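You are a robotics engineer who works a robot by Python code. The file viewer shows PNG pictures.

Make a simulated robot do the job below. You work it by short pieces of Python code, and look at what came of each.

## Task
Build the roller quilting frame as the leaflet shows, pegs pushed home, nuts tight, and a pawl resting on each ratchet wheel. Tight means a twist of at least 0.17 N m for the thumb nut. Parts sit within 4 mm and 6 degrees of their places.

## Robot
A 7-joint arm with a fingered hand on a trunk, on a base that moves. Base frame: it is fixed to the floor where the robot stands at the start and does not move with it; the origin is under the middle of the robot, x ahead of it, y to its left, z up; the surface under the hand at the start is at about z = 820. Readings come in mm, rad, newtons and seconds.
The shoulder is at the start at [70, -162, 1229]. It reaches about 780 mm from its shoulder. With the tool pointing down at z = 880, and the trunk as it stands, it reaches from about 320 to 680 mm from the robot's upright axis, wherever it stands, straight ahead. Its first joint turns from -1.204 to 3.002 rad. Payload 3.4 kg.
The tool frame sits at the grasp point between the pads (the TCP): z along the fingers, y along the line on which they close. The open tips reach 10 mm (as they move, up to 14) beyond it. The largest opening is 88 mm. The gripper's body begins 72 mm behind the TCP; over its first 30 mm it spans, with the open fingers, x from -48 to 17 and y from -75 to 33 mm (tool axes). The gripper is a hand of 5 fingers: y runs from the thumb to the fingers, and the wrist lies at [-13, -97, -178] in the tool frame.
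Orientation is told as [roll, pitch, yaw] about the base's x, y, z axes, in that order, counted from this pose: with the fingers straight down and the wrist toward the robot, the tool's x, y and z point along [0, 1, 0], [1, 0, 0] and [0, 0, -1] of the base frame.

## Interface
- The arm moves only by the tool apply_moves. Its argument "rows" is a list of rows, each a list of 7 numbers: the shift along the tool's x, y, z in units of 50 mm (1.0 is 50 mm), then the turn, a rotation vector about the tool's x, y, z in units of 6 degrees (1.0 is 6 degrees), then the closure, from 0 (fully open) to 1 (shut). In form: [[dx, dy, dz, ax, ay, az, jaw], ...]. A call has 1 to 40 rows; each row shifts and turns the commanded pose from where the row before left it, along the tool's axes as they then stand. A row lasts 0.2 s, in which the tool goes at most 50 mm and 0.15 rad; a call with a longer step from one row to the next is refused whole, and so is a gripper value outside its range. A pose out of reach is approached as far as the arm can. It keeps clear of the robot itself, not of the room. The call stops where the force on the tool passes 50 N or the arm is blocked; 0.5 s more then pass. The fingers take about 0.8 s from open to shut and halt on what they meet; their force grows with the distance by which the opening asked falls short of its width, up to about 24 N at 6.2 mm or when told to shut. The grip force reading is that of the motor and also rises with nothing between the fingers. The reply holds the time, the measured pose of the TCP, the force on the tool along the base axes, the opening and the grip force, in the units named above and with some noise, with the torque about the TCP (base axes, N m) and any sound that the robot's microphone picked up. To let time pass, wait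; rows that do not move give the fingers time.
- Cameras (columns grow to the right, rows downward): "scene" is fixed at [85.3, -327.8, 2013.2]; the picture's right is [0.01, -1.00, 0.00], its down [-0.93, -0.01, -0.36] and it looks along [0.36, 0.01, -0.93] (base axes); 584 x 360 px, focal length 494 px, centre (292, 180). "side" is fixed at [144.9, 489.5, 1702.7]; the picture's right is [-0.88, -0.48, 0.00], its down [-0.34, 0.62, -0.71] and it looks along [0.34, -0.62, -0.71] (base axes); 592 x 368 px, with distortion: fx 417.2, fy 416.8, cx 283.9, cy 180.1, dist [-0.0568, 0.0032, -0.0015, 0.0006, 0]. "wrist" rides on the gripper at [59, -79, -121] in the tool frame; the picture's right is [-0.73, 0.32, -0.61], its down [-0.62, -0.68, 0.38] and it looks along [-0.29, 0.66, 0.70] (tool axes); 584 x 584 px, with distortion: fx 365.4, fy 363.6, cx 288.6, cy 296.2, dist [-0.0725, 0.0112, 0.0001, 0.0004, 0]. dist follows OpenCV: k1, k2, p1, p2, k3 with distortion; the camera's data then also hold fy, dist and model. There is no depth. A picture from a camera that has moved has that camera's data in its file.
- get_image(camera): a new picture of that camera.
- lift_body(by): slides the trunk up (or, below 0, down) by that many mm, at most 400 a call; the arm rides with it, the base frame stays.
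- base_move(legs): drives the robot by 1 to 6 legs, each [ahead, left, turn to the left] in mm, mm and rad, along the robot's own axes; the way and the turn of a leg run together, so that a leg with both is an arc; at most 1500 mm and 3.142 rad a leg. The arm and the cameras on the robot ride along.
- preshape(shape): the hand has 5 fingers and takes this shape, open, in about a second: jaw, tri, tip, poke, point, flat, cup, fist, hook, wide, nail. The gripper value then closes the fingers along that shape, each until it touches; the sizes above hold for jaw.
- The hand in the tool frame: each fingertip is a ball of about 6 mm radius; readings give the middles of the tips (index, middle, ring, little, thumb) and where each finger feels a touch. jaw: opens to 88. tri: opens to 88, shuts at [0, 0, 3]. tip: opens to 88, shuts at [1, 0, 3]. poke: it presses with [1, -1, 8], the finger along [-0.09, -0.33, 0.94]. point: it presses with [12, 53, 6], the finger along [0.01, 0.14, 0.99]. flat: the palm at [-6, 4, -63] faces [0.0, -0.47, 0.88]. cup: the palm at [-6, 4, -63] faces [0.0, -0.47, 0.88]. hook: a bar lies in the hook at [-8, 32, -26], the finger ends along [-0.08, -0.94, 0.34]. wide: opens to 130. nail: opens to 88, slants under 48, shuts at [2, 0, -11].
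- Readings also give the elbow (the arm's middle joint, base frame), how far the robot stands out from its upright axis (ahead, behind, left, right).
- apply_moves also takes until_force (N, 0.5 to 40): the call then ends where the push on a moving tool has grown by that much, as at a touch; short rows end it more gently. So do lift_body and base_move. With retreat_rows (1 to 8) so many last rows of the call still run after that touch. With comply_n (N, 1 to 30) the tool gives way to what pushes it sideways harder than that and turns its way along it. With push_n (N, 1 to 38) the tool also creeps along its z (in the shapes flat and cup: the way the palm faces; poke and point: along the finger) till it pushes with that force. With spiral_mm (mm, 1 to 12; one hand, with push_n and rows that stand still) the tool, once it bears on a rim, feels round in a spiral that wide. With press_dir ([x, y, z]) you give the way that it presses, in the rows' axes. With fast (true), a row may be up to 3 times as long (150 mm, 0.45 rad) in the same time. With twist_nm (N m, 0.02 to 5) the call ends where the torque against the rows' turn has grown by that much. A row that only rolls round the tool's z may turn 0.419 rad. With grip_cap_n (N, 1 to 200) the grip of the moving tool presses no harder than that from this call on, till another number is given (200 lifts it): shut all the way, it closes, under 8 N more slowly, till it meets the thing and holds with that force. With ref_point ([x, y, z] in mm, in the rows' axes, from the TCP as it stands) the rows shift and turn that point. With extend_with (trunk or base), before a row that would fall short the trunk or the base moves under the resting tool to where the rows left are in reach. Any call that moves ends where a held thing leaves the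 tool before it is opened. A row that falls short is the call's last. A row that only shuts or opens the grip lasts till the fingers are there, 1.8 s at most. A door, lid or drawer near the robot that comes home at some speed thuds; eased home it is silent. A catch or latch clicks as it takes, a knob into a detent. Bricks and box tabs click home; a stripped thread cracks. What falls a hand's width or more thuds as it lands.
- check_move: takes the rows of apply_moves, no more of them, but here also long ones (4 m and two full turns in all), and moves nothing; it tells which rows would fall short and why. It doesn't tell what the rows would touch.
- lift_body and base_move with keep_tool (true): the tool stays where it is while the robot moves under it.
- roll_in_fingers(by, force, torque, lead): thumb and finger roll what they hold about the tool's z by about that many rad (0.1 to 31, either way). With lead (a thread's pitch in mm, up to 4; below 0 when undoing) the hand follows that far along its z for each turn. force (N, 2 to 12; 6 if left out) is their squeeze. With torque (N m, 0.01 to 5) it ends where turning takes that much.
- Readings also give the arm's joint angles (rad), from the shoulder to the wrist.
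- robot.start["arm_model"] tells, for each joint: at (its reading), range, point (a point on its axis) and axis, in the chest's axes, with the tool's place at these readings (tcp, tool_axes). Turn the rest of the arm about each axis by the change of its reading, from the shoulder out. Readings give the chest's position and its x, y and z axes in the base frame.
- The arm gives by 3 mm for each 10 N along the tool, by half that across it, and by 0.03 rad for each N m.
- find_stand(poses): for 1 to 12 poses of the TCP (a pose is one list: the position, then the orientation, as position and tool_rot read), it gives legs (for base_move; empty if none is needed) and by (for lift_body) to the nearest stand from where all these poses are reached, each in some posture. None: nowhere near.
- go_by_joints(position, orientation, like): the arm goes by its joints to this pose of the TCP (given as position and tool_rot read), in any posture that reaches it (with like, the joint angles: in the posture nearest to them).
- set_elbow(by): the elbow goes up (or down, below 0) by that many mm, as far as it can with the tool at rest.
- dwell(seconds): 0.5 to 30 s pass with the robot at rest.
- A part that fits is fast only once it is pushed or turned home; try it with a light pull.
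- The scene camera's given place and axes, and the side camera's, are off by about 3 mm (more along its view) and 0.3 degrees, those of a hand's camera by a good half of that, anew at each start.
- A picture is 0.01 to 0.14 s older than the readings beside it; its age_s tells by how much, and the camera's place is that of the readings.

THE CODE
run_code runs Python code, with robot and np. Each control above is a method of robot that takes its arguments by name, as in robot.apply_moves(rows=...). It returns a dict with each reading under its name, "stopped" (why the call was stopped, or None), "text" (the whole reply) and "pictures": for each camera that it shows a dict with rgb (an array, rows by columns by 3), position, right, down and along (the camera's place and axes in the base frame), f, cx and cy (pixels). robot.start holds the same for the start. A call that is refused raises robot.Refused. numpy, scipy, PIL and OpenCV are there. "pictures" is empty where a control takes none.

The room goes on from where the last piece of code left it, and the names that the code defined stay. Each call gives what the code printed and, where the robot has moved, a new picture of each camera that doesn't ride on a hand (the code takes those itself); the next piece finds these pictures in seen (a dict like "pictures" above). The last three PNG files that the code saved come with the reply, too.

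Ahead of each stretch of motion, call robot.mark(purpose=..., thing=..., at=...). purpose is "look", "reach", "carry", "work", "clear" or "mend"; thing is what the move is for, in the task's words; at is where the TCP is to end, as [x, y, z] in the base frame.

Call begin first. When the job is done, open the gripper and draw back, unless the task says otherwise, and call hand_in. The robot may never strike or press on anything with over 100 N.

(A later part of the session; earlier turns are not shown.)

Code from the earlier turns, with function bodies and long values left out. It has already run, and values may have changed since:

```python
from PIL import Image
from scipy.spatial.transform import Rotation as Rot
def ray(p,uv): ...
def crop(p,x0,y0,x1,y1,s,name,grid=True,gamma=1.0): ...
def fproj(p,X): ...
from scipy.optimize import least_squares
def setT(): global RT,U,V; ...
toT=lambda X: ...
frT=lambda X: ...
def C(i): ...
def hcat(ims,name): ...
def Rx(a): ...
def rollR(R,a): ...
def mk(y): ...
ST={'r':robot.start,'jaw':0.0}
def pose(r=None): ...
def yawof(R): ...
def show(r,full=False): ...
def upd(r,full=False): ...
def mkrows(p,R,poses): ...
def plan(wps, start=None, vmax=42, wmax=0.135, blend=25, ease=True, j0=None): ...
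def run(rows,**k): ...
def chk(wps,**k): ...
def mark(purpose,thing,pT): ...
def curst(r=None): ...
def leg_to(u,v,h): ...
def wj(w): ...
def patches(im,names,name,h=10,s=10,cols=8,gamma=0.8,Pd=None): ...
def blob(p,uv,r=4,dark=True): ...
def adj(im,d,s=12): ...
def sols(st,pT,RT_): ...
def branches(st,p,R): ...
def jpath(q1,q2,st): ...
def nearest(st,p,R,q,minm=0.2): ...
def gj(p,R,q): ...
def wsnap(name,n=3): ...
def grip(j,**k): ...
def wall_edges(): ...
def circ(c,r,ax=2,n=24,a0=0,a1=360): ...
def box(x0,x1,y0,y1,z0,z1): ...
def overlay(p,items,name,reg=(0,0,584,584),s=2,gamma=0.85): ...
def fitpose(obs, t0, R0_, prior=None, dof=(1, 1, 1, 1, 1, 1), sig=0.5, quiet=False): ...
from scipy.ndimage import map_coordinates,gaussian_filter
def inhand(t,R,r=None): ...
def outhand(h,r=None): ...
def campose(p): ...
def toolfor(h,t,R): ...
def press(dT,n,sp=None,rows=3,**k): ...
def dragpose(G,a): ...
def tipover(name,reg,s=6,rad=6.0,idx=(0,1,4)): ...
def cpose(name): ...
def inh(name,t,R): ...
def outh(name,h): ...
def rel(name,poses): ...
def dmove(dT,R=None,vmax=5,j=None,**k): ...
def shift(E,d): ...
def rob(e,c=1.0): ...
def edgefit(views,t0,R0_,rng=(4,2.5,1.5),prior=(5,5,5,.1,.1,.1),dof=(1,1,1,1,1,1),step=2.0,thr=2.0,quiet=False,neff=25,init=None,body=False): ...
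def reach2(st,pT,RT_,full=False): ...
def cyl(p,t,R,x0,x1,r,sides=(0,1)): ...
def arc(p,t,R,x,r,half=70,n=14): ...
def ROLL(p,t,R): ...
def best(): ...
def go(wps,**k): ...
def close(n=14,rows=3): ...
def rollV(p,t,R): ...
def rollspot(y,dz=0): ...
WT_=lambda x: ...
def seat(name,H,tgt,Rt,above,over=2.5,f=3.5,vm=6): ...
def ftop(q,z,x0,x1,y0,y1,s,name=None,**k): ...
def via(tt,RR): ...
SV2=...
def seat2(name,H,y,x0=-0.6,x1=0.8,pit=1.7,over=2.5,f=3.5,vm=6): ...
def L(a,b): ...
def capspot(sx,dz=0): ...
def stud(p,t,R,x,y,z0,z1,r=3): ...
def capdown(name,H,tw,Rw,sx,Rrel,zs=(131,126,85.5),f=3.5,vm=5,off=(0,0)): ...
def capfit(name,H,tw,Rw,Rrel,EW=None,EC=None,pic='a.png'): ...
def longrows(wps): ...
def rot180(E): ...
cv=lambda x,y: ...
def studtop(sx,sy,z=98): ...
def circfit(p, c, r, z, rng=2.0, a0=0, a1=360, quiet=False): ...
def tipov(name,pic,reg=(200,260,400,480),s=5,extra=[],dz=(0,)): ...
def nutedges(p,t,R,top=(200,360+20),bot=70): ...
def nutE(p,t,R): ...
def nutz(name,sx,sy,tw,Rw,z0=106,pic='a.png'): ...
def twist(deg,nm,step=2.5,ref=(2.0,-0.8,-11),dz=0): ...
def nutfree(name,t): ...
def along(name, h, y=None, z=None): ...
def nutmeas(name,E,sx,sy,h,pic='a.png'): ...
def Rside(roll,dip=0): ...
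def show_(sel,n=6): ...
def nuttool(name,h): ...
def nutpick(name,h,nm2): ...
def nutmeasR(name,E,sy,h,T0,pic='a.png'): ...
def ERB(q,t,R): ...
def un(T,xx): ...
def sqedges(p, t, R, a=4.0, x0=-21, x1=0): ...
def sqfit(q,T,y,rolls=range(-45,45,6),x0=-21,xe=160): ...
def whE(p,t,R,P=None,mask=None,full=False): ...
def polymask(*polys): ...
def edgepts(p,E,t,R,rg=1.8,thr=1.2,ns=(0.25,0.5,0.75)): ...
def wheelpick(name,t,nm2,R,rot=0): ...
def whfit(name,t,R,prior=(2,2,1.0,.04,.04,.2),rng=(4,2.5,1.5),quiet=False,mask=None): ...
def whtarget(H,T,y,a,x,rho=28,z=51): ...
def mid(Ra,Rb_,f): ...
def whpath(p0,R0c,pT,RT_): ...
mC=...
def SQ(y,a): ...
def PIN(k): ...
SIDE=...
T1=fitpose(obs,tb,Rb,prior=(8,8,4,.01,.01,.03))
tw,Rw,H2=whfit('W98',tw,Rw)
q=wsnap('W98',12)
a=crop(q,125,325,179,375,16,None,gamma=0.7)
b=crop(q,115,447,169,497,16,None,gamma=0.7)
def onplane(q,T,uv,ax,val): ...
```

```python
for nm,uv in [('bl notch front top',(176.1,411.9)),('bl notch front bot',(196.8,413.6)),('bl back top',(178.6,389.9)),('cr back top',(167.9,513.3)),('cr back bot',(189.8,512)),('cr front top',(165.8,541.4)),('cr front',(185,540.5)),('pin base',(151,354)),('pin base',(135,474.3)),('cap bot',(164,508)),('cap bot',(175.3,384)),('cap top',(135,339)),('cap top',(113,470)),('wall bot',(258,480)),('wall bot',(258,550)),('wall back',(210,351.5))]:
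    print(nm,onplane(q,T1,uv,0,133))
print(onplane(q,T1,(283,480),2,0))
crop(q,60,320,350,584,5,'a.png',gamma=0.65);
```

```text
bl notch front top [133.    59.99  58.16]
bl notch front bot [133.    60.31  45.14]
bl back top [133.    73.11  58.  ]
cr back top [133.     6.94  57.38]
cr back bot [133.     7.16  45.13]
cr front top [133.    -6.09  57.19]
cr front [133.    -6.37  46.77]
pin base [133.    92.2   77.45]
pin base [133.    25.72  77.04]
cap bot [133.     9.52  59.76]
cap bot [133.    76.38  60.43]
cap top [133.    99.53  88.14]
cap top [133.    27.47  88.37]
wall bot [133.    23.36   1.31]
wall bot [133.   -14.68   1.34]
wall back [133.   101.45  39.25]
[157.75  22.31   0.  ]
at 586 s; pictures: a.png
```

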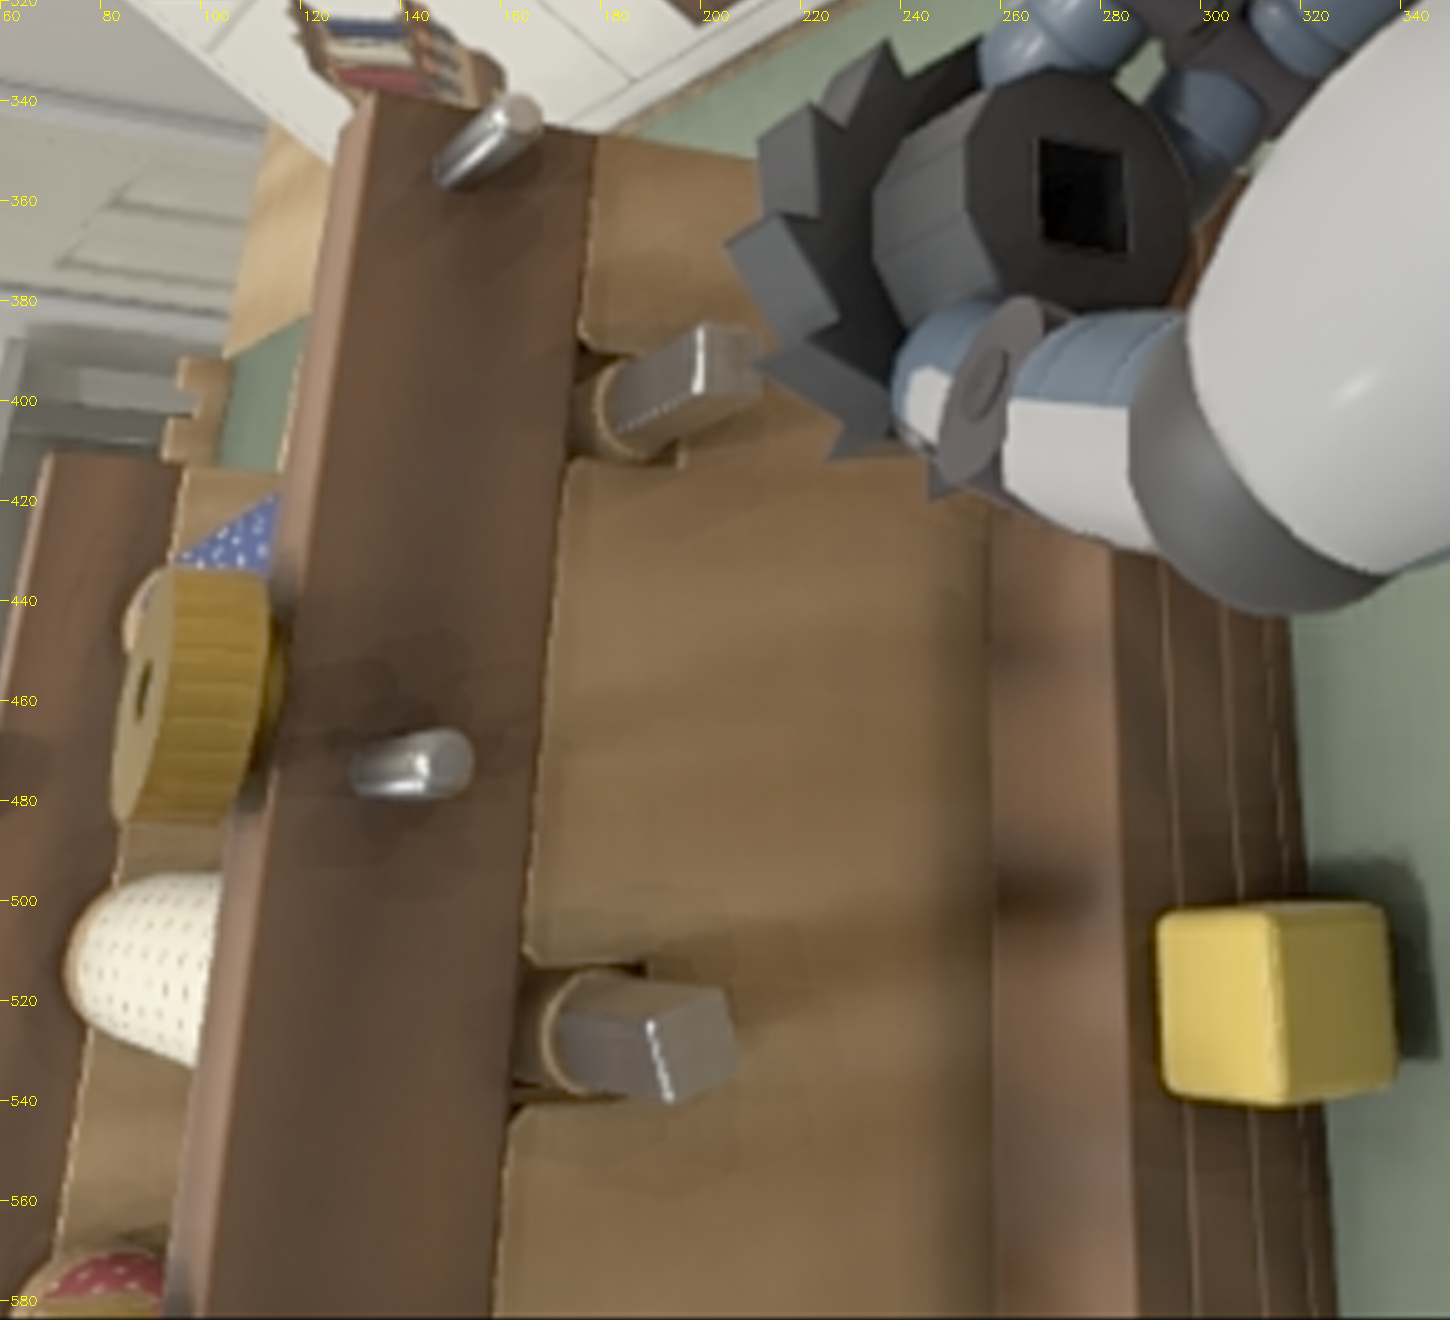

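```python
NY=[-65.7,0.45,66.6]
def notchE(y): return np.vstack([L((133,y-6.6,46),(133,y-6.6,57)),L((133,y+6.6,46),(133,y+6.6,57))])
def WALLE(y0=-100,y1=100):
    E=[L((133,y0,88),(133,y1,88))]
    for a,b in [(-100,-76),(-56,-10),(10,56),(76,100)]:
        a,b=max(a,y0),min(b,y1)
        if b>a: E.append(L((133,a,60),(133,b,60)))
    for y in NY:
        if y0<y<y1: E.append(notchE(y))
    return np.vstack(E)
E=np.vstack([WALLE(-25,99),L((133,100,62),(133,100,68)),L((133,100,82),(133,100,87)),L((133,-25,1.3),(133,40,1.3))])
T2=edgefit([(q,E)],*T1,rng=(2,1.5),step=1.0,thr=1.2,prior=(1,1,1,.005,.005,.005))
def sqf(q,T,y,a,xe=158,x0=-20,dof=(1,1,0,1,0,0),z=51.1):
    t0=T[0]+T[1]@[xe,y,z]
    Rr=Rx(a)
    # model is rotated, pose keeps the frame's axes
    t,R=t0,T[1]
    for it in range(2):
        E=sqedges(q,t,R@Rr,x0=x0)@Rr.T
        t,R=edgefit([(q,E)],t0,T[1],rng=(2.5,1.5),step=0.5,body=True,dof=dof,prior=(3,1,.5,.15,.1,.1),thr=1.0,quiet=True,init=(t,R))
    e=T[1].T@(t-T[0]); aa=Rot.from_matrix(T[1].T@R@Rr).as_euler('xyz',degrees=True)[0]
    print('end',e,'roll %.1f'%aa); return e,aa,(E,t,R)
eb,ab,ib=sqf(q,T2,66.8,3); ec,ac,ic=sqf(q,T2,0.8,17,xe=159.5)
o=[overlay(q,[ib,ic,(E,*T2)],None,r_,16,gamma=0.7) for r_ in[(168,372,222,422),(160,502,214,552)]]
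hcat(o,'a.png')
```

```text
t [-131.84  -60.35  854.95] rpy [-0.42  0.5   5.77] n 286 / 328 med 0.23 sd [0.42 0.54 0.58 0.12 0.21 0.22]
end [157.33  67.18  51.1 ] roll 5.2
end [157.41   0.15  51.1 ] roll 19.9
at 586 s; pictures: a.png
```

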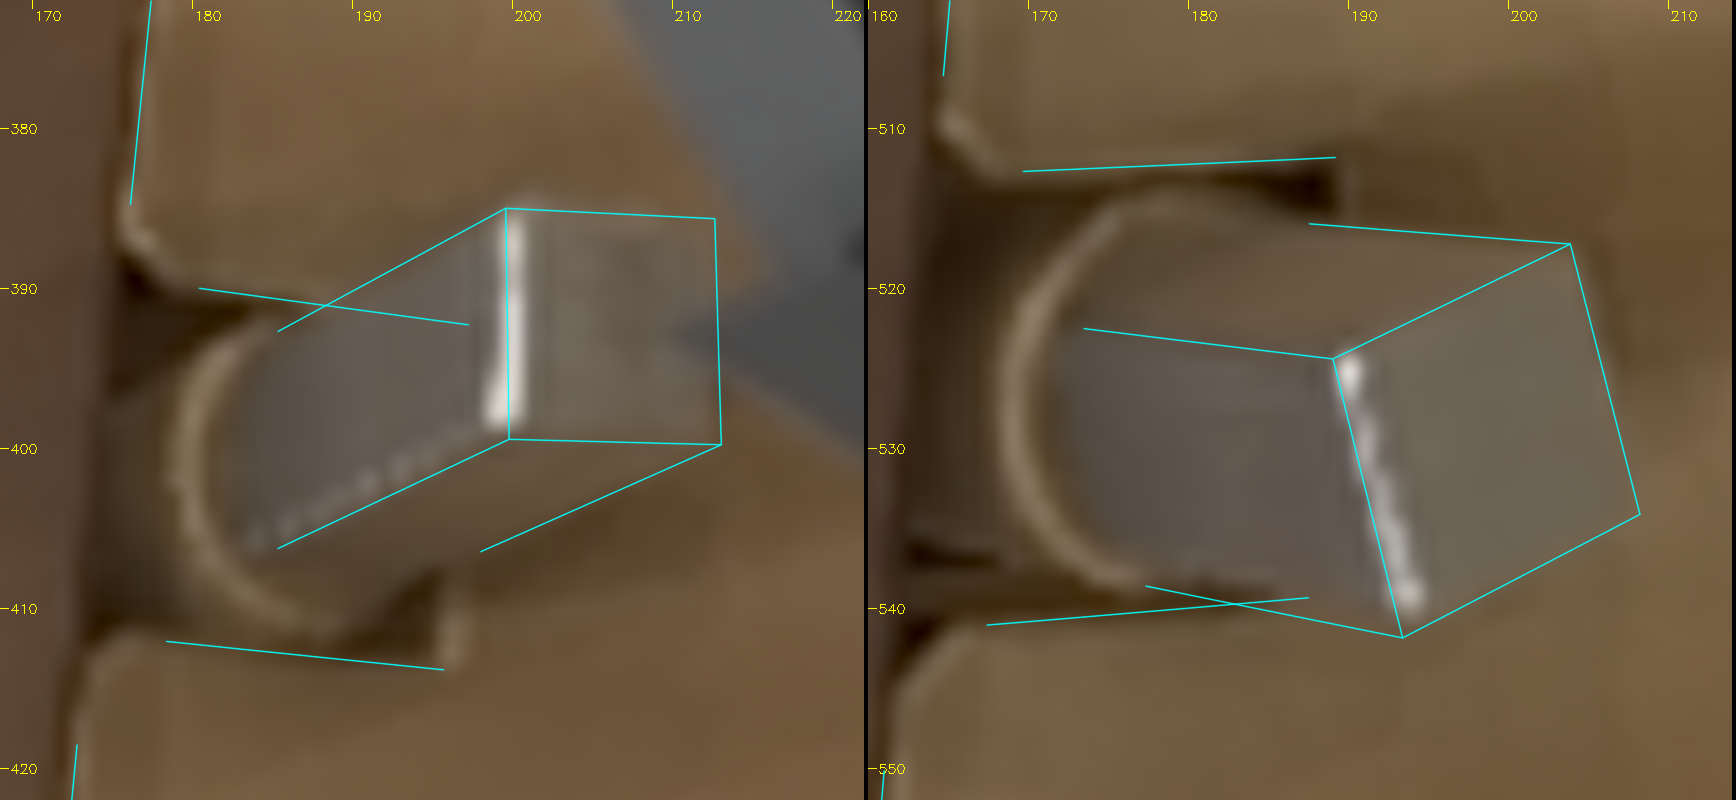

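```python
tw,Rw,H=whfit('W98',tw,Rw)
pc,Rc_=cpose('W98')
p1,R1,Rw1=whtarget(H,T2,eb[1],ab-0.7,189,z=51.1)
p2,_,_=whtarget(H,T2,eb[1],ab-0.7,160,z=51.1)
print(p1,p2,'d tool',Rc_.T@(p1-pc),'rot',Rot.from_matrix(Rc_.T@R1).as_rotvec(degrees=True))
rows,_=plan([(p1,R1,None),(p2,None,None)],start=(pc,Rc_),vmax=10,blend=0)
print(robot.check_move(rows=rows)['text'].split('\n')[0])
print(robot.start['arm_model'] if len(str(robot.start['arm_model']))<1800 else [j['range'] for j in robot.start['arm_model']['joints']])
```

```text
t [ 86.38  28.83 903.9 ] rpy [-89.52   0.99 -84.45] n 235 / 241 med 0.19 sd [0.2  0.29 0.47 0.45 0.44 0.49]
in hand [ 0.94  1.84 -0.55] axis [ 0.03  0.01 -1.  ] ang 62.7
[ 49.45  23.82 903.78] [ 20.6   20.9  904.03] d tool [-0.8   0.18 36.63] rot [ 0.73  0.82 -3.03]
every row is in reach
{'at': [-0.91665, 1.45979, 1.37933, 2.08357, 1.47794, -1.41215, 0.40841], 'range': [[-1.15192, 2.96706], [-0.40143, 2.56563], [-2.56563, 2.56563], [0.03491, 2.51327], [-2.86234, 2.86234], [-1.41372, 1.41372], [-3.00197, 3.00197]], 'point': [[70.1, -92.1, 0.2], [70.1, -158.6, 0.4], [61.9, -250.8, -5.6], [68.3, -468.8, -7.1], [147.0, -462.1, 32.4], [292.3, -392.2, 106.6], [325.4, -392.4, 62.6]], 'axis': [[0.0, -1.0, 0.0025], [-0.6084, 0.002, 0.7937], [-0.088, -0.994, -0.065], [-0.4471, -0.0189, 0.8943], [0.8188, 0.3938, 0.4177], [0.3171, -0.9168, 0.2428], [0.6019, -0.0033, -0.7986]], 'slides': [False, False, False, False, False, False, False], 'tcp': [389.2, -380.3, -71.3], 'tool_axes': [[0.0, 1.0, -0.0041], [1.0, 0.0, 0.0001], [0.0001, -0.0041, -1.0]]}
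at 586 s; pictures: scene, side
```

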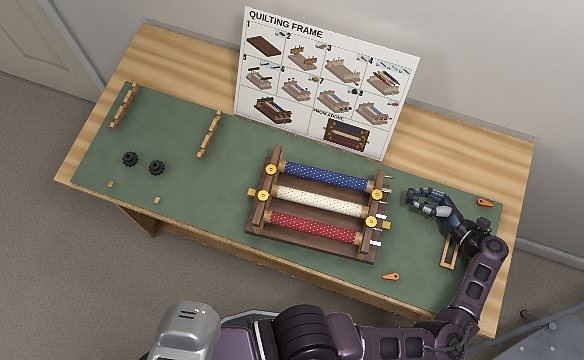

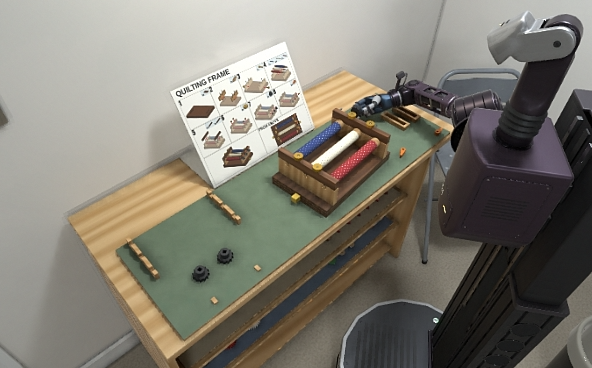

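```python
mark('carry','ratchet wheel',p2)
rows,_=plan([(p1,R1,None)],start=(pc,Rc_),vmax=12)
r=run(rows,until_force=3)
q=wsnap('W99',8)
def trackT(name,T,E,pr=(2,2,2,.005,.005,.005),rng=(5,3,1.5)):
    return edgefit([(C(name),E)],*T,rng=rng,step=1.0,thr=1.2,prior=pr)
tw,Rw,H=whfit('W99',*outh('W99',H))
overlay(q,[(WALLE(),*T2),(PIN(0),*T2),(PIN(1),*T2),ic,(whE(q,tw,Rw,mask=mC),tw,Rw,(255,0,255))],'a.png',(60,290,350,584),4.5,gamma=0.7);
print(T2[1].T@(tw-T2[0]))
```

```text
t 588.0 stop None | T [ 47.82  23.1  903.5 ] yaw 5.31 z [-1.   -0.08  0.04] | F [-0.6   0.21  0.  ] M [0. 0. 0.] w 14.6 g 11.6 q [ 2.64  2.31 -2.48  1.2   2.39 -1.14  0.23]
    touch: [[6.4, 12.1, 2.7], [-6.2, 10.3, 3.3], -, -, [-1.0, -11.4, 3.1]]
    joints allow a turn about the tool's z of: [0.698, -0.524]
t [ 49.43  24.88 903.87] rpy [-91.25   6.29 -85.15] n 237 / 249 med 0.24 sd [0.18 0.31 0.47 0.46 0.5  0.53]
in hand [ 0.51  1.33 -0.66] axis [ 0.02  0.   -1.  ] ang 60.4
[188.48  66.18  51.06]
at 588 s; pictures: scene, side, a.png
```

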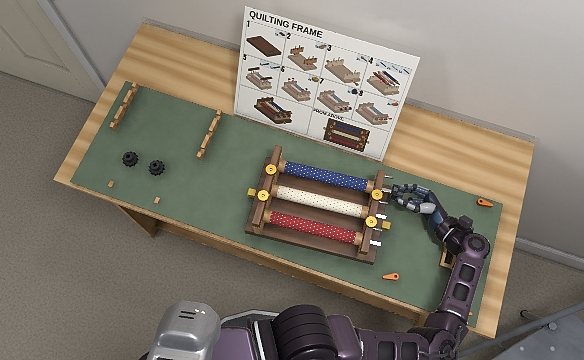

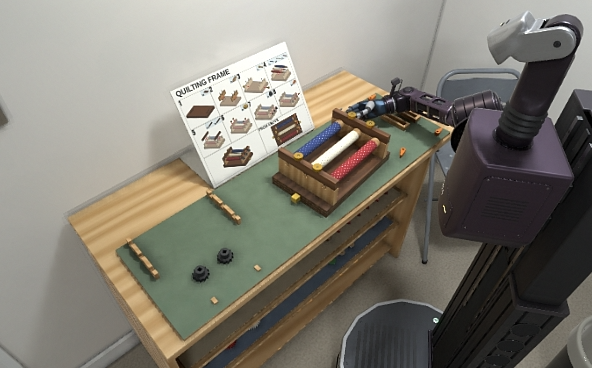

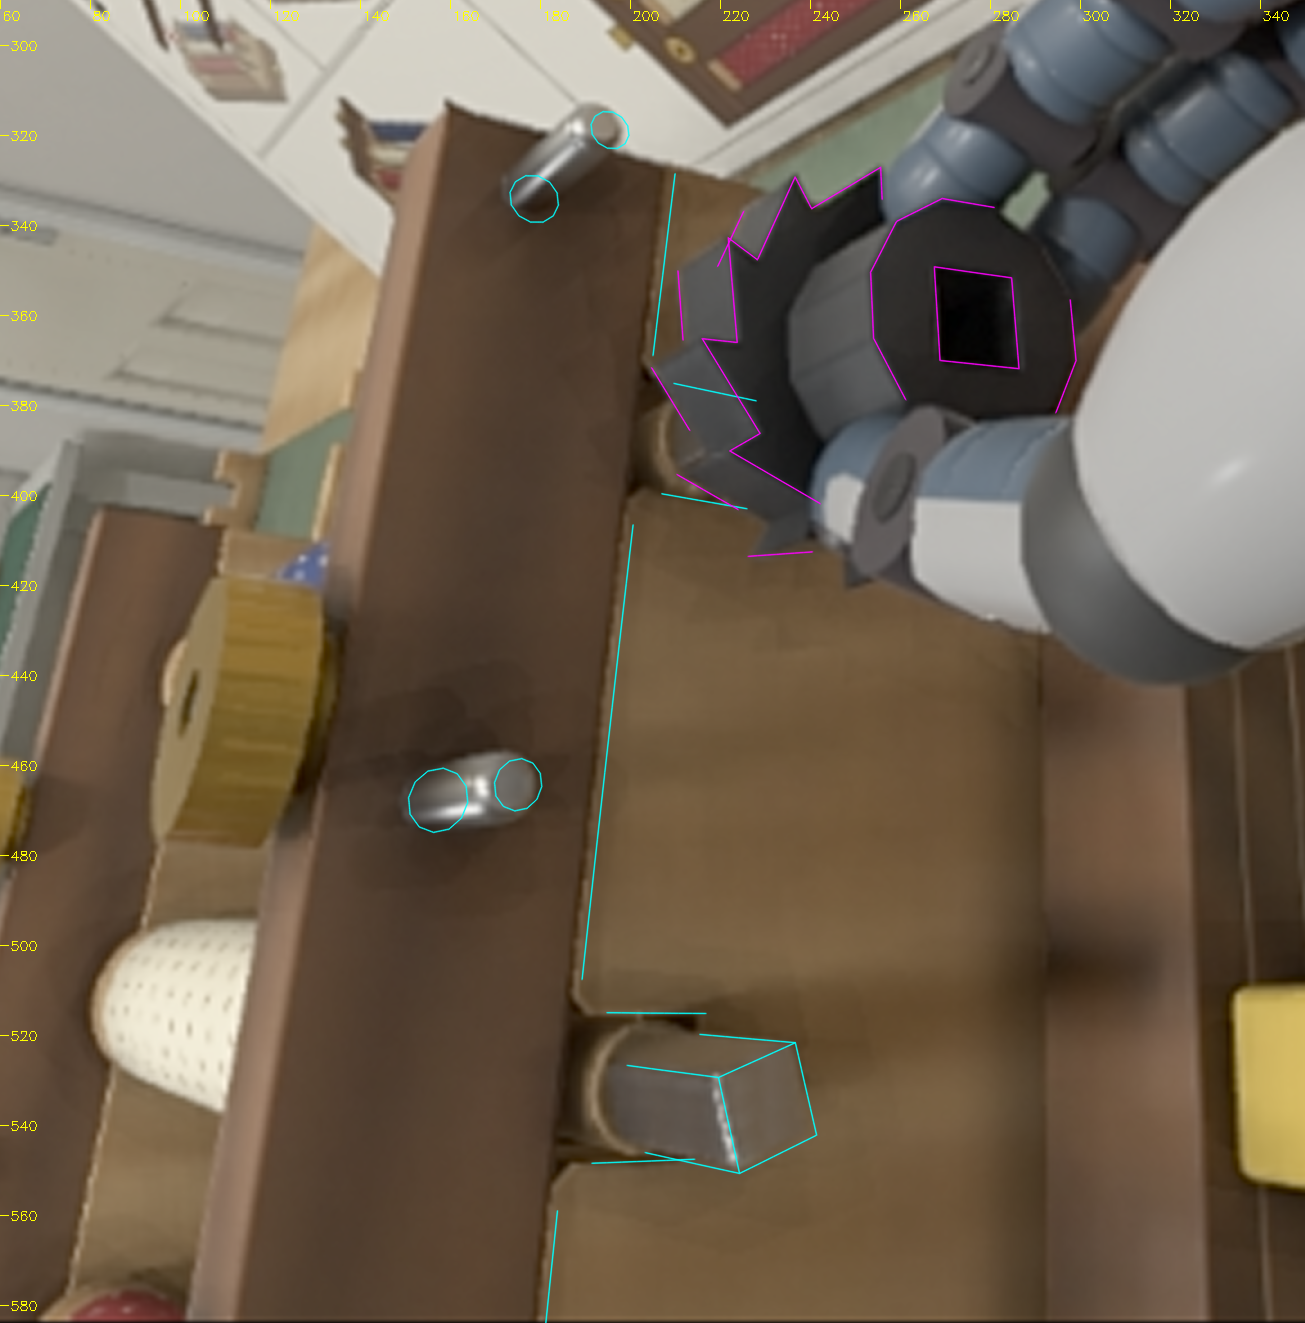

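```python
E=np.vstack([WALLE(-18,99)[[0,2,3]],L((133,-18,60),(133,-10,60)),notchE(NY[1]),L((133,100,62),(133,100,68)),L((133,100,82),(133,100,87)),L((133,-18,1.3),(133,30,1.3))])
E=np.vstack([L((133,-15,88),(133,99,88)),L((133,-18,60),(133,-10,60)),L((133,10,60),(133,56,60)),L((133,77,60),(133,99,60)),notchE(NY[1]),L((133,100,62),(133,100,68)),L((133,100,82),(133,100,87)),L((133,-18,1.3),(133,25,1.3))])
EW=E
Ta=edgefit([(C('W98'),E)],*T2,rng=(2,1.5),step=1.0,thr=1.2,prior=(1,1,1,.003,.003,.003))
T3=edgefit([(q,E)],*Ta,rng=(3,2,1.5),step=1.0,thr=1.2,prior=(2,2,2,.005,.005,.005))
sqf(C('W98'),Ta,66.8,3); sqf(C('W98'),Ta,0.4,19); e_=sqf(q,T3,0.4,19)
def rel(T,tw,Rw):
    hub=T[1].T@(tw-T[0]); ax=T[1].T@Rw[:,2]; face=hub-26.4*ax; xr=T[1].T@Rw[:,0]
    print('hub',hub,'disc face',face,'tilt y,z deg',np.degrees(ax[1:]),'roll %.1f'%((np.degrees(np.arctan2(xr[2],xr[1]))+45)%90-45)); return face
rel(T3,tw,Rw)
overlay(q,[(E,*T3),e_[2],(whE(q,tw,Rw,mask=mC),tw,Rw,(255,0,255))],'a.png',(100,290,350,584),4.5,gamma=0.7);
```

```text
t [-132.59  -60.43  854.58] rpy [-0.24  0.53  5.81] n 261 / 266 med 0.26 sd [0.44 0.41 0.45 0.1  0.15 0.15]
t [-132.85  -59.23  855.4 ] rpy [-0.07  0.56  5.8 ] n 251 / 266 med 0.22 sd [0.34 0.59 0.62 0.11 0.22 0.24]
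end [157.43  67.38  51.1 ] roll 4.8
end [157.1    0.16  51.1 ] roll 19.9
end [157.37  -0.64  51.1 ] roll 17.6
hub [189.36  65.2   50.4 ] disc face [162.97  65.58  50.71] tilt y,z deg [-0.81 -0.68] roll 6.4
at 588 s; pictures: a.png
```

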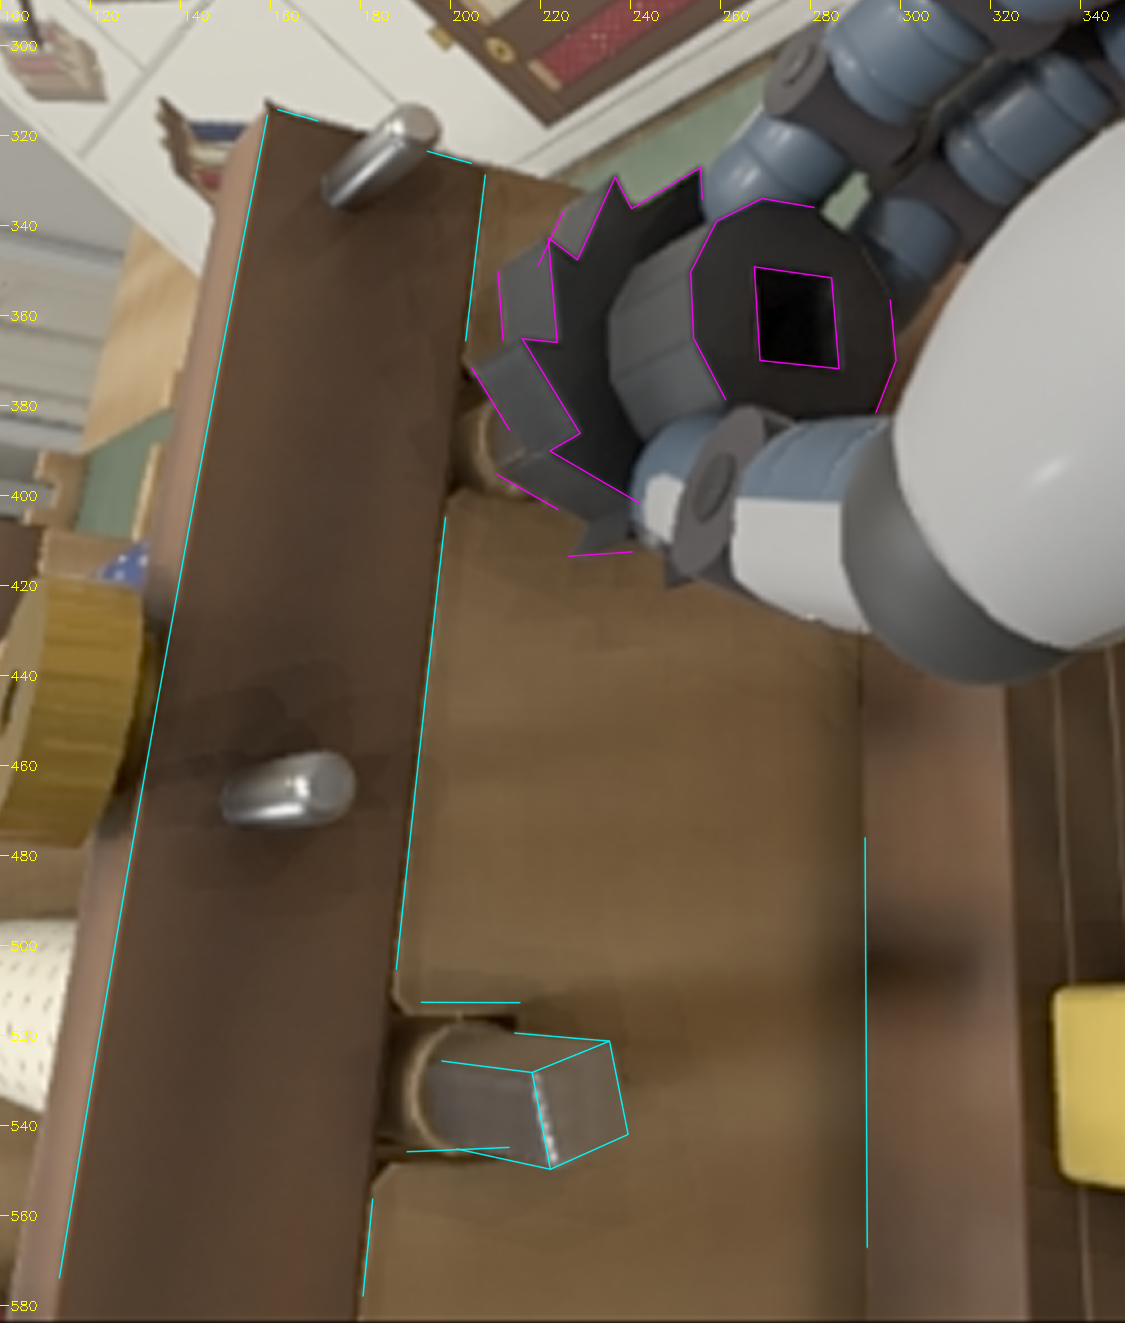

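```python
def hp(q):
    g=np.log(q['rgbf'].mean(2)+8); return gaussian_filter(g,0.8)-gaussian_filter(g,5)
def ptrack(qa,Ta,qb,Tb0,X,prior=(2,2,2,.006,.006,.006),quiet=False,fixrot=False):
    u,v=fproj(qa,frT(X@Ta[1].T+Ta[0])); u2,v2=fproj(qb,frT(X@Tb0[1].T+Tb0[0]))
    ok=(u>4)&(u<579)&(v>4)&(v<579)&(u2>6)&(u2<577)&(v2>6)&(v2<577); X=X[ok]; c0=X.mean(0)
    def un(x):
        R=Rot.from_rotvec(x[3:]).as_matrix()@Tb0[1]; return Tb0[0]+Tb0[1]@c0+x[:3]-R@c0,R
    x=np.zeros(6); A0,B0=hp(qa),hp(qb)
    for sg in (2.0,1.0,0.01):
        A=map_coordinates(gaussian_filter(A0,sg),[v[ok],u[ok]],order=3); B=gaussian_filter(B0,sg)
        def res(x):
            t,R=un(x); uu,vv=fproj(qb,frT(X@R.T+t)); e=map_coordinates(B,[vv,uu],order=1)-A
            return np.r_[rob(e,0.04)/0.02*np.sqrt(150/len(e)),x/np.array(prior)]
        s=least_squares(res,x,x_scale=[1,1,1,.01,.01,.01],diff_step=None,jac=lambda x:np.stack([(res(x+d)-res(x-d))/(2*d.sum()) for d in np.diag([.05,.05,.05,5e-4,5e-4,5e-4])],1)); x=s.x
    t,R=un(x); uu,vv=fproj(qb,frT(X@R.T+t))
    if not quiet: print('shift',Tb0[1].T@x[:3],'rot',np.degrees(x[3:]),'corr %.2f'%np.corrcoef(A,map_coordinates(B0,[vv,uu],order=1))[0,1],'n',len(X))
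    return t,R
def gridX(x,y0,y1,z0,z1,s=0.5):
    Y,Z=np.meshgrid(np.arange(y0,y1,s),np.arange(z0,z1,s)); return np.c_[np.full(Y.size,x),Y.ravel(),Z.ravel()]
XW=np.vstack([gridX(133,-18,56,56.5,63),gridX(133,76,98,57,63),gridX(133,-12,100,85.5,89.5),gridX(133,5.5,10,44,57),gridX(133,-10,-5,48,57),gridX(133,57,61.5,56,60),gridX(133,98,101,84,88),gridX(133,97,101.5,58,68),gridX(133,-15,25,-1,5),gridX(133,21,30,77,82),gridX(133,87,93,77,82)])
T3=ptrack(C('W98'),T2,q,T2,XW)
e_=sqf(q,T3,0.4,19); f_=rel(T3,tw,Rw)
overlay(q,[(E,*T3),e_[2],(whE(q,tw,Rw,mask=mC),tw,Rw,(255,0,255))],'a.png',(100,290,350,584),4.5,gamma=0.7);
```

```text
shift [0.17 0.04 1.03] rot [ 0.03  0.08 -0.04] corr 0.95 n 6178
end [157.52   0.18  51.1 ] roll 21.9
hub [188.31  66.17  50.09] disc face [161.91  66.51  50.39] tilt y,z deg [-0.74 -0.66] roll 6.7
at 588 s; pictures: a.png
```

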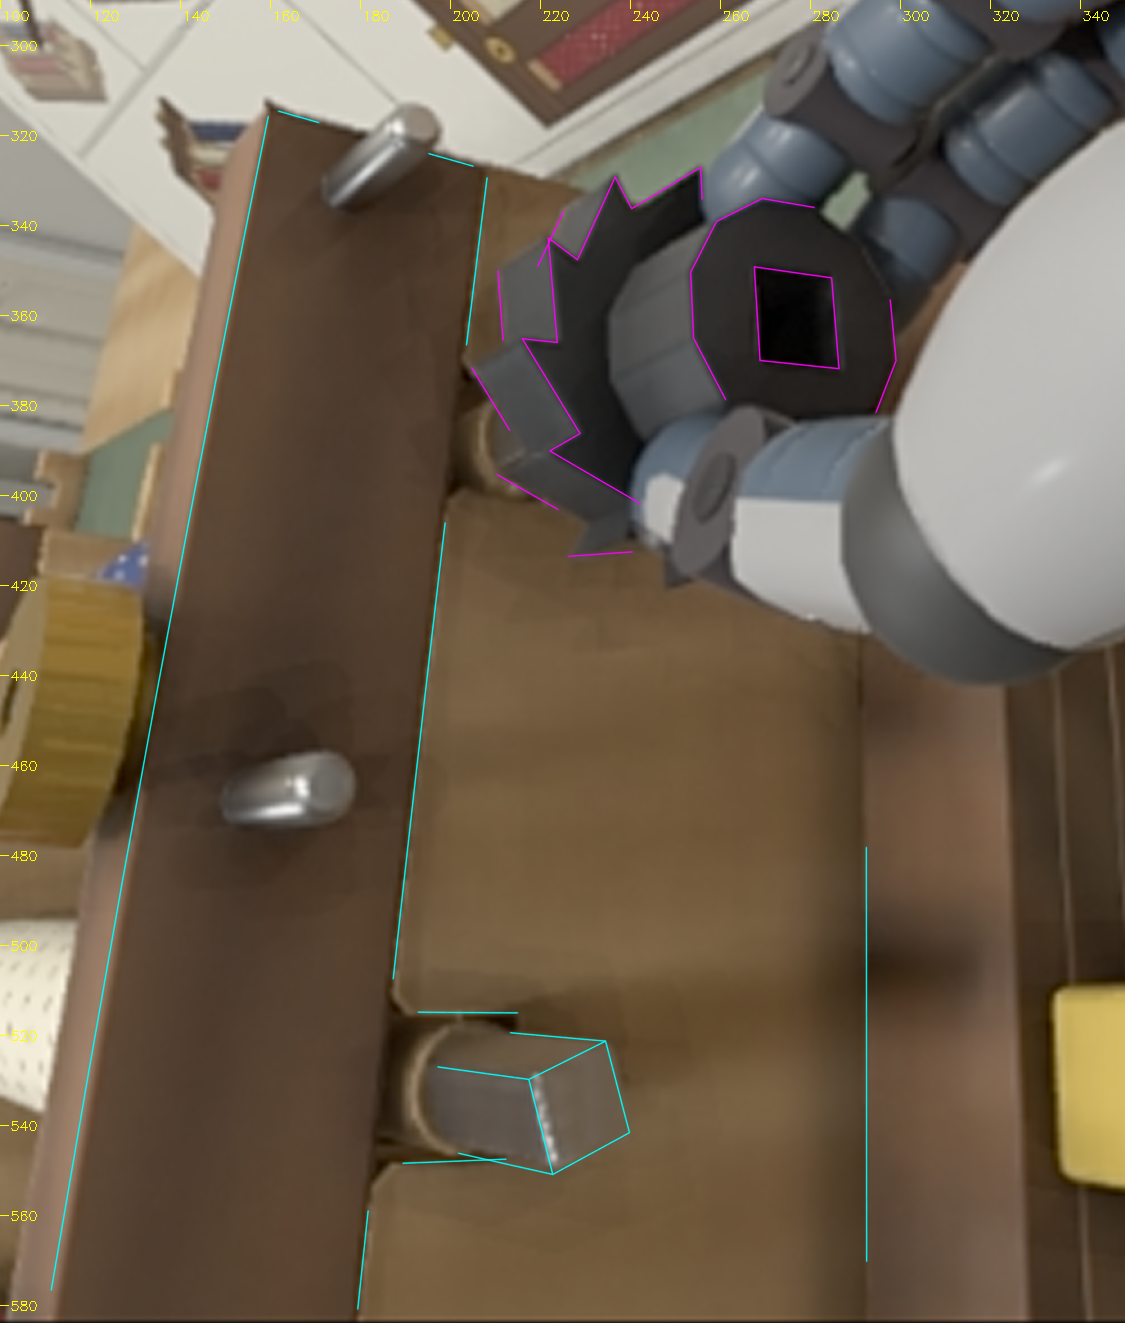

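```python
def whcorr(name,T,tw,Rw,y,a,xface,z=51.1,tiltgain=1.0):
    # tool rows that take the disc face to (xface,y,z) with roll a
    pc,Rc=cpose(name); H=inh(name,tw,Rw)
    p1,R1,_=whtarget(H,T,y,a,xface+26.4,z=z); return (pc,Rc),p1,R1
st,p1,R1=whcorr('W99',T3,tw,Rw,67.15,4.7,158.8)
rows,_=plan([(p1,R1,None)],start=st,vmax=2,wmax=0.02); print(np.array(rows).round(3))
r=run(rows,until_force=2.5)
q=wsnap('W100',8)
tw,Rw,H=whfit('W100',*outh('W100',H))
T4=ptrack(C('W99'),T3,q,T3,XW); f_=rel(T4,tw,Rw)
```

```text
[[ 0.01  0.    0.03  0.03 -0.06  0.13  1.  ]
 [ 0.01  0.    0.03  0.03 -0.06  0.13  1.  ]
 [ 0.01  0.    0.01  0.01 -0.03  0.07  1.  ]]
t 589.0 stop None | T [ 46.28  24.79 904.5 ] yaw 6.00 z [-0.99 -0.09  0.03] | F [-0.45  0.69 -0.2 ] M [ 0.02 -0.    0.02] w 15.5 g 11.9 q [ 2.63  2.29 -2.49  1.21  2.39 -1.14  0.27]
    touch: [[5.7, 12.0, 3.1], [-5.6, 10.1, 3.2], -, -, [-0.1, -11.3, 2.7]]
    joints allow a turn about the tool's z of: [0.698, -0.698]
t [ 45.85  25.76 905.34] rpy [-90.75   3.85 -83.63] n 239 / 249 med 0.25 sd [0.19 0.31 0.46 0.47 0.48 0.51]
in hand [ 0.59  1.48 -0.78] axis [ 0.02  0.01 -1.  ] ang 60.9
shift [-1.15  0.49  0.57] rot [-0.12 -0.02 -0.01] corr 0.98 n 6158
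hub [185.96  66.93  51.03] disc face [159.57  66.61  51.1 ] tilt y,z deg [ 0.69 -0.16] roll 4.3
at 589 s; pictures: scene, side
```

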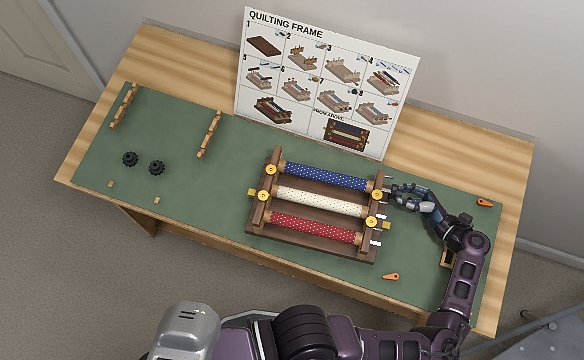

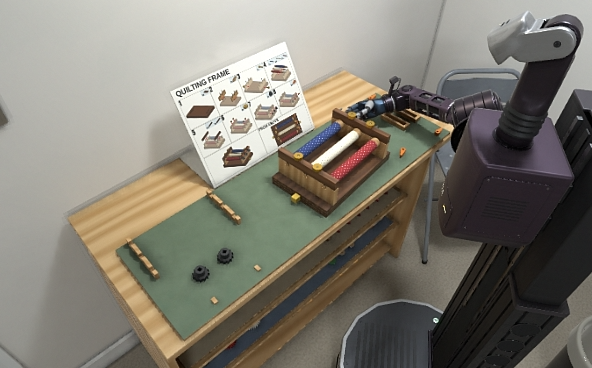

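```python
pc,Rc_=cpose('W100'); Rf=T4[1]
rows,_=plan([(pc+Rf@[-1.2,0.45,0],None,None),(pc+Rf@[-6,0.45,0],None,None)],start=(pc,Rc_),vmax=1.5,blend=0,ease=False)
rows2,_=plan([(pc+Rf@[-25,0.45,0],None,None)],start=(pc+Rf@[-6,0.45,0],Rc_),vmax=3.5,blend=0)
r=run(rows+rows2,until_force=3)
q=wsnap('W101',8)
tw,Rw,H=whfit('W101',*outh('W101',H))
T5=ptrack(C('W100'),T4,q,T4,XW); f_=rel(T5,tw,Rw)
overlay(q,[(E,*T5),(whE(q,tw,Rw,mask=mC),tw,Rw,(255,0,255))],'a.png',(100,270,380,584),4,gamma=0.7);
```

```text
t 591.6 stop None | T [ 21.63  23.25 904.7 ] yaw 6.00 z [-0.99 -0.09  0.03] | F [ 0.14 -1.64  0.7 ] M [0.   0.02 0.02] w 15.6 g 12.3 q [ 2.62  2.31 -2.51  1.32  2.36 -1.05  0.31]
    touch: [[5.7, 11.6, 2.9], [-5.0, 9.9, 3.5], -, -, [-0.6, -10.7, 2.8]]
    joints allow a turn about the tool's z of: [0.698, -0.698]
t [ 22.36  22.84 905.89] rpy [-90.56   2.81 -83.66] n 230 / 241 med 0.19 sd [0.19 0.3  0.47 0.44 0.46 0.52]
in hand [ 0.93  1.37 -0.87] axis [ 0.03  0.01 -1.  ] ang 61.9
shift [ 1.23 -1.1  -0.89] rot [-0.01 -0.09  0.08] corr 0.92 n 6077
hub [161.11  67.43  52.18] disc face [134.71  67.17  52.22] tilt y,z deg [ 0.57 -0.07] roll 3.3
at 592 s; pictures: scene, side, a.png
```

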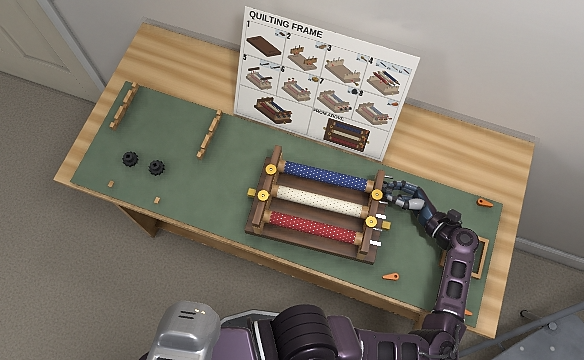

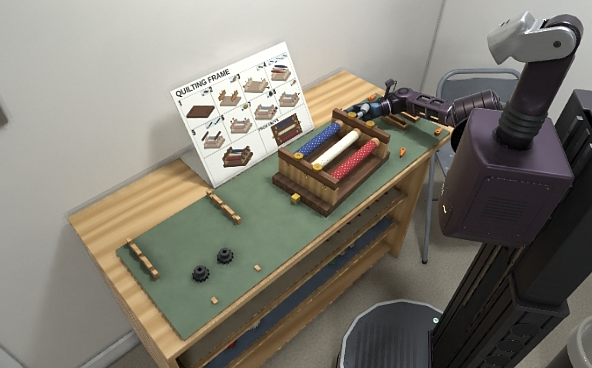

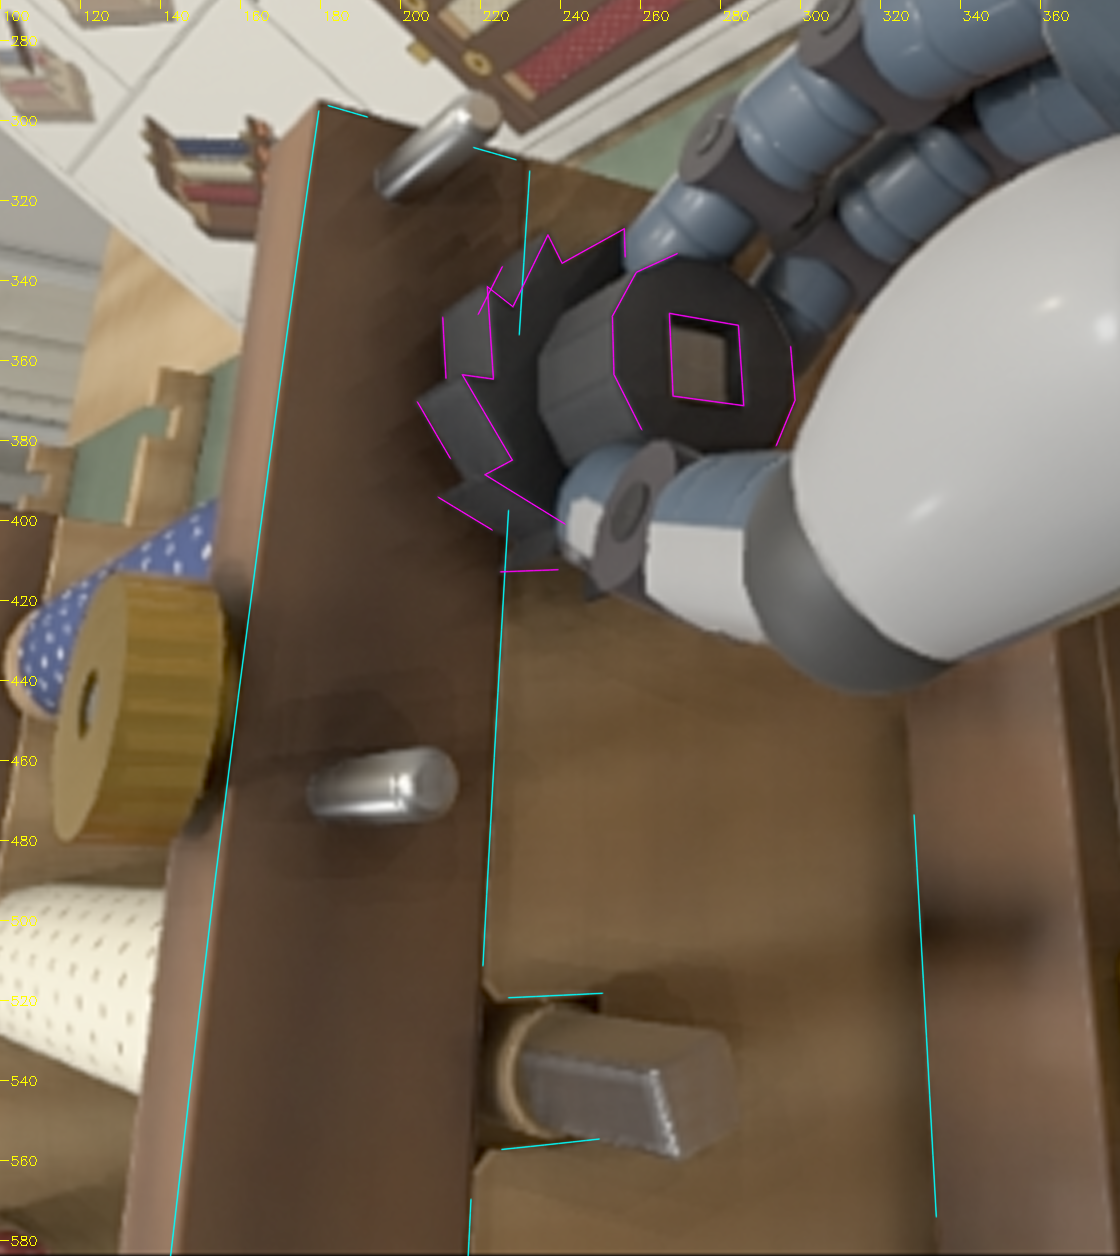

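```python
print(ST['r']['time'],pose()[0])
pc,Rc_=cpose('W101'); Rf=T5[1]
mark('work','ratchet wheel',pc+Rf@[-2,0,0])
rows,_=plan([(pc+Rf@[-4.5,0,-0.3],None,None)],start=(pc,Rc_),vmax=1.0,blend=0,ease=False)
r=run(rows,until_force=3)
q=wsnap('W102',8)
tw,Rw,H=whfit('W102',*outh('W102',H))
T6=ptrack(C('W101'),T5,q,T5,XW); f_=rel(T6,tw,Rw)
overlay(q,[(E,*T6),(whE(q,tw,Rw,mask=mC),tw,Rw,(255,0,255))],'a.png',(100,270,380,584),4,gamma=0.7);
```

```text
591.6 [ 21.63  23.25 904.7 ]
t 593.5 stop stopped in row 5: the force on the tool changed by as much as was asked; the commanded pose now lies on the row's line, as far along as the tool got | T [ 19.06  21.52 905.2 ] yaw 5.88 z [-1.   -0.09  0.03] | F [ 1.49 -0.02  0.9 ] M [-0.03 -0.    0.  ] w 16.5 g 12.1 q [ 2.62  2.32 -2.51  1.33  2.36 -1.04  0.31]
    touch: [[5.8, 10.7, 3.5], [-3.5, 9.8, 5.1], -, -, [-0.1, -10.8, 1.9]]
    joints allow a turn about the tool's z of: [0.698, -0.873]
    stopped in row 5: the force on the tool changed by as much as was asked; the commanded pose now lies on the row's line, as far along as the tool got
t [ 20.21  22.64 905.81] rpy [-90.57   4.47 -84.41] n 233 / 249 med 0.20 sd [0.18 0.3  0.45 0.44 0.44 0.52]
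in hand [ 1.28  0.73 -1.3 ] axis [ 0.02 -0.   -1.  ] ang 60.4
shift [-0.8   0.54 -0.12] rot [ 0.19 -0.27  0.25] corr 0.98 n 5993
hub [159.84  66.77  51.98] disc face [133.44  66.97  52.16] tilt y,z deg [-0.42 -0.37] roll 4.8
at 594 s; pictures: scene, side, a.png
```

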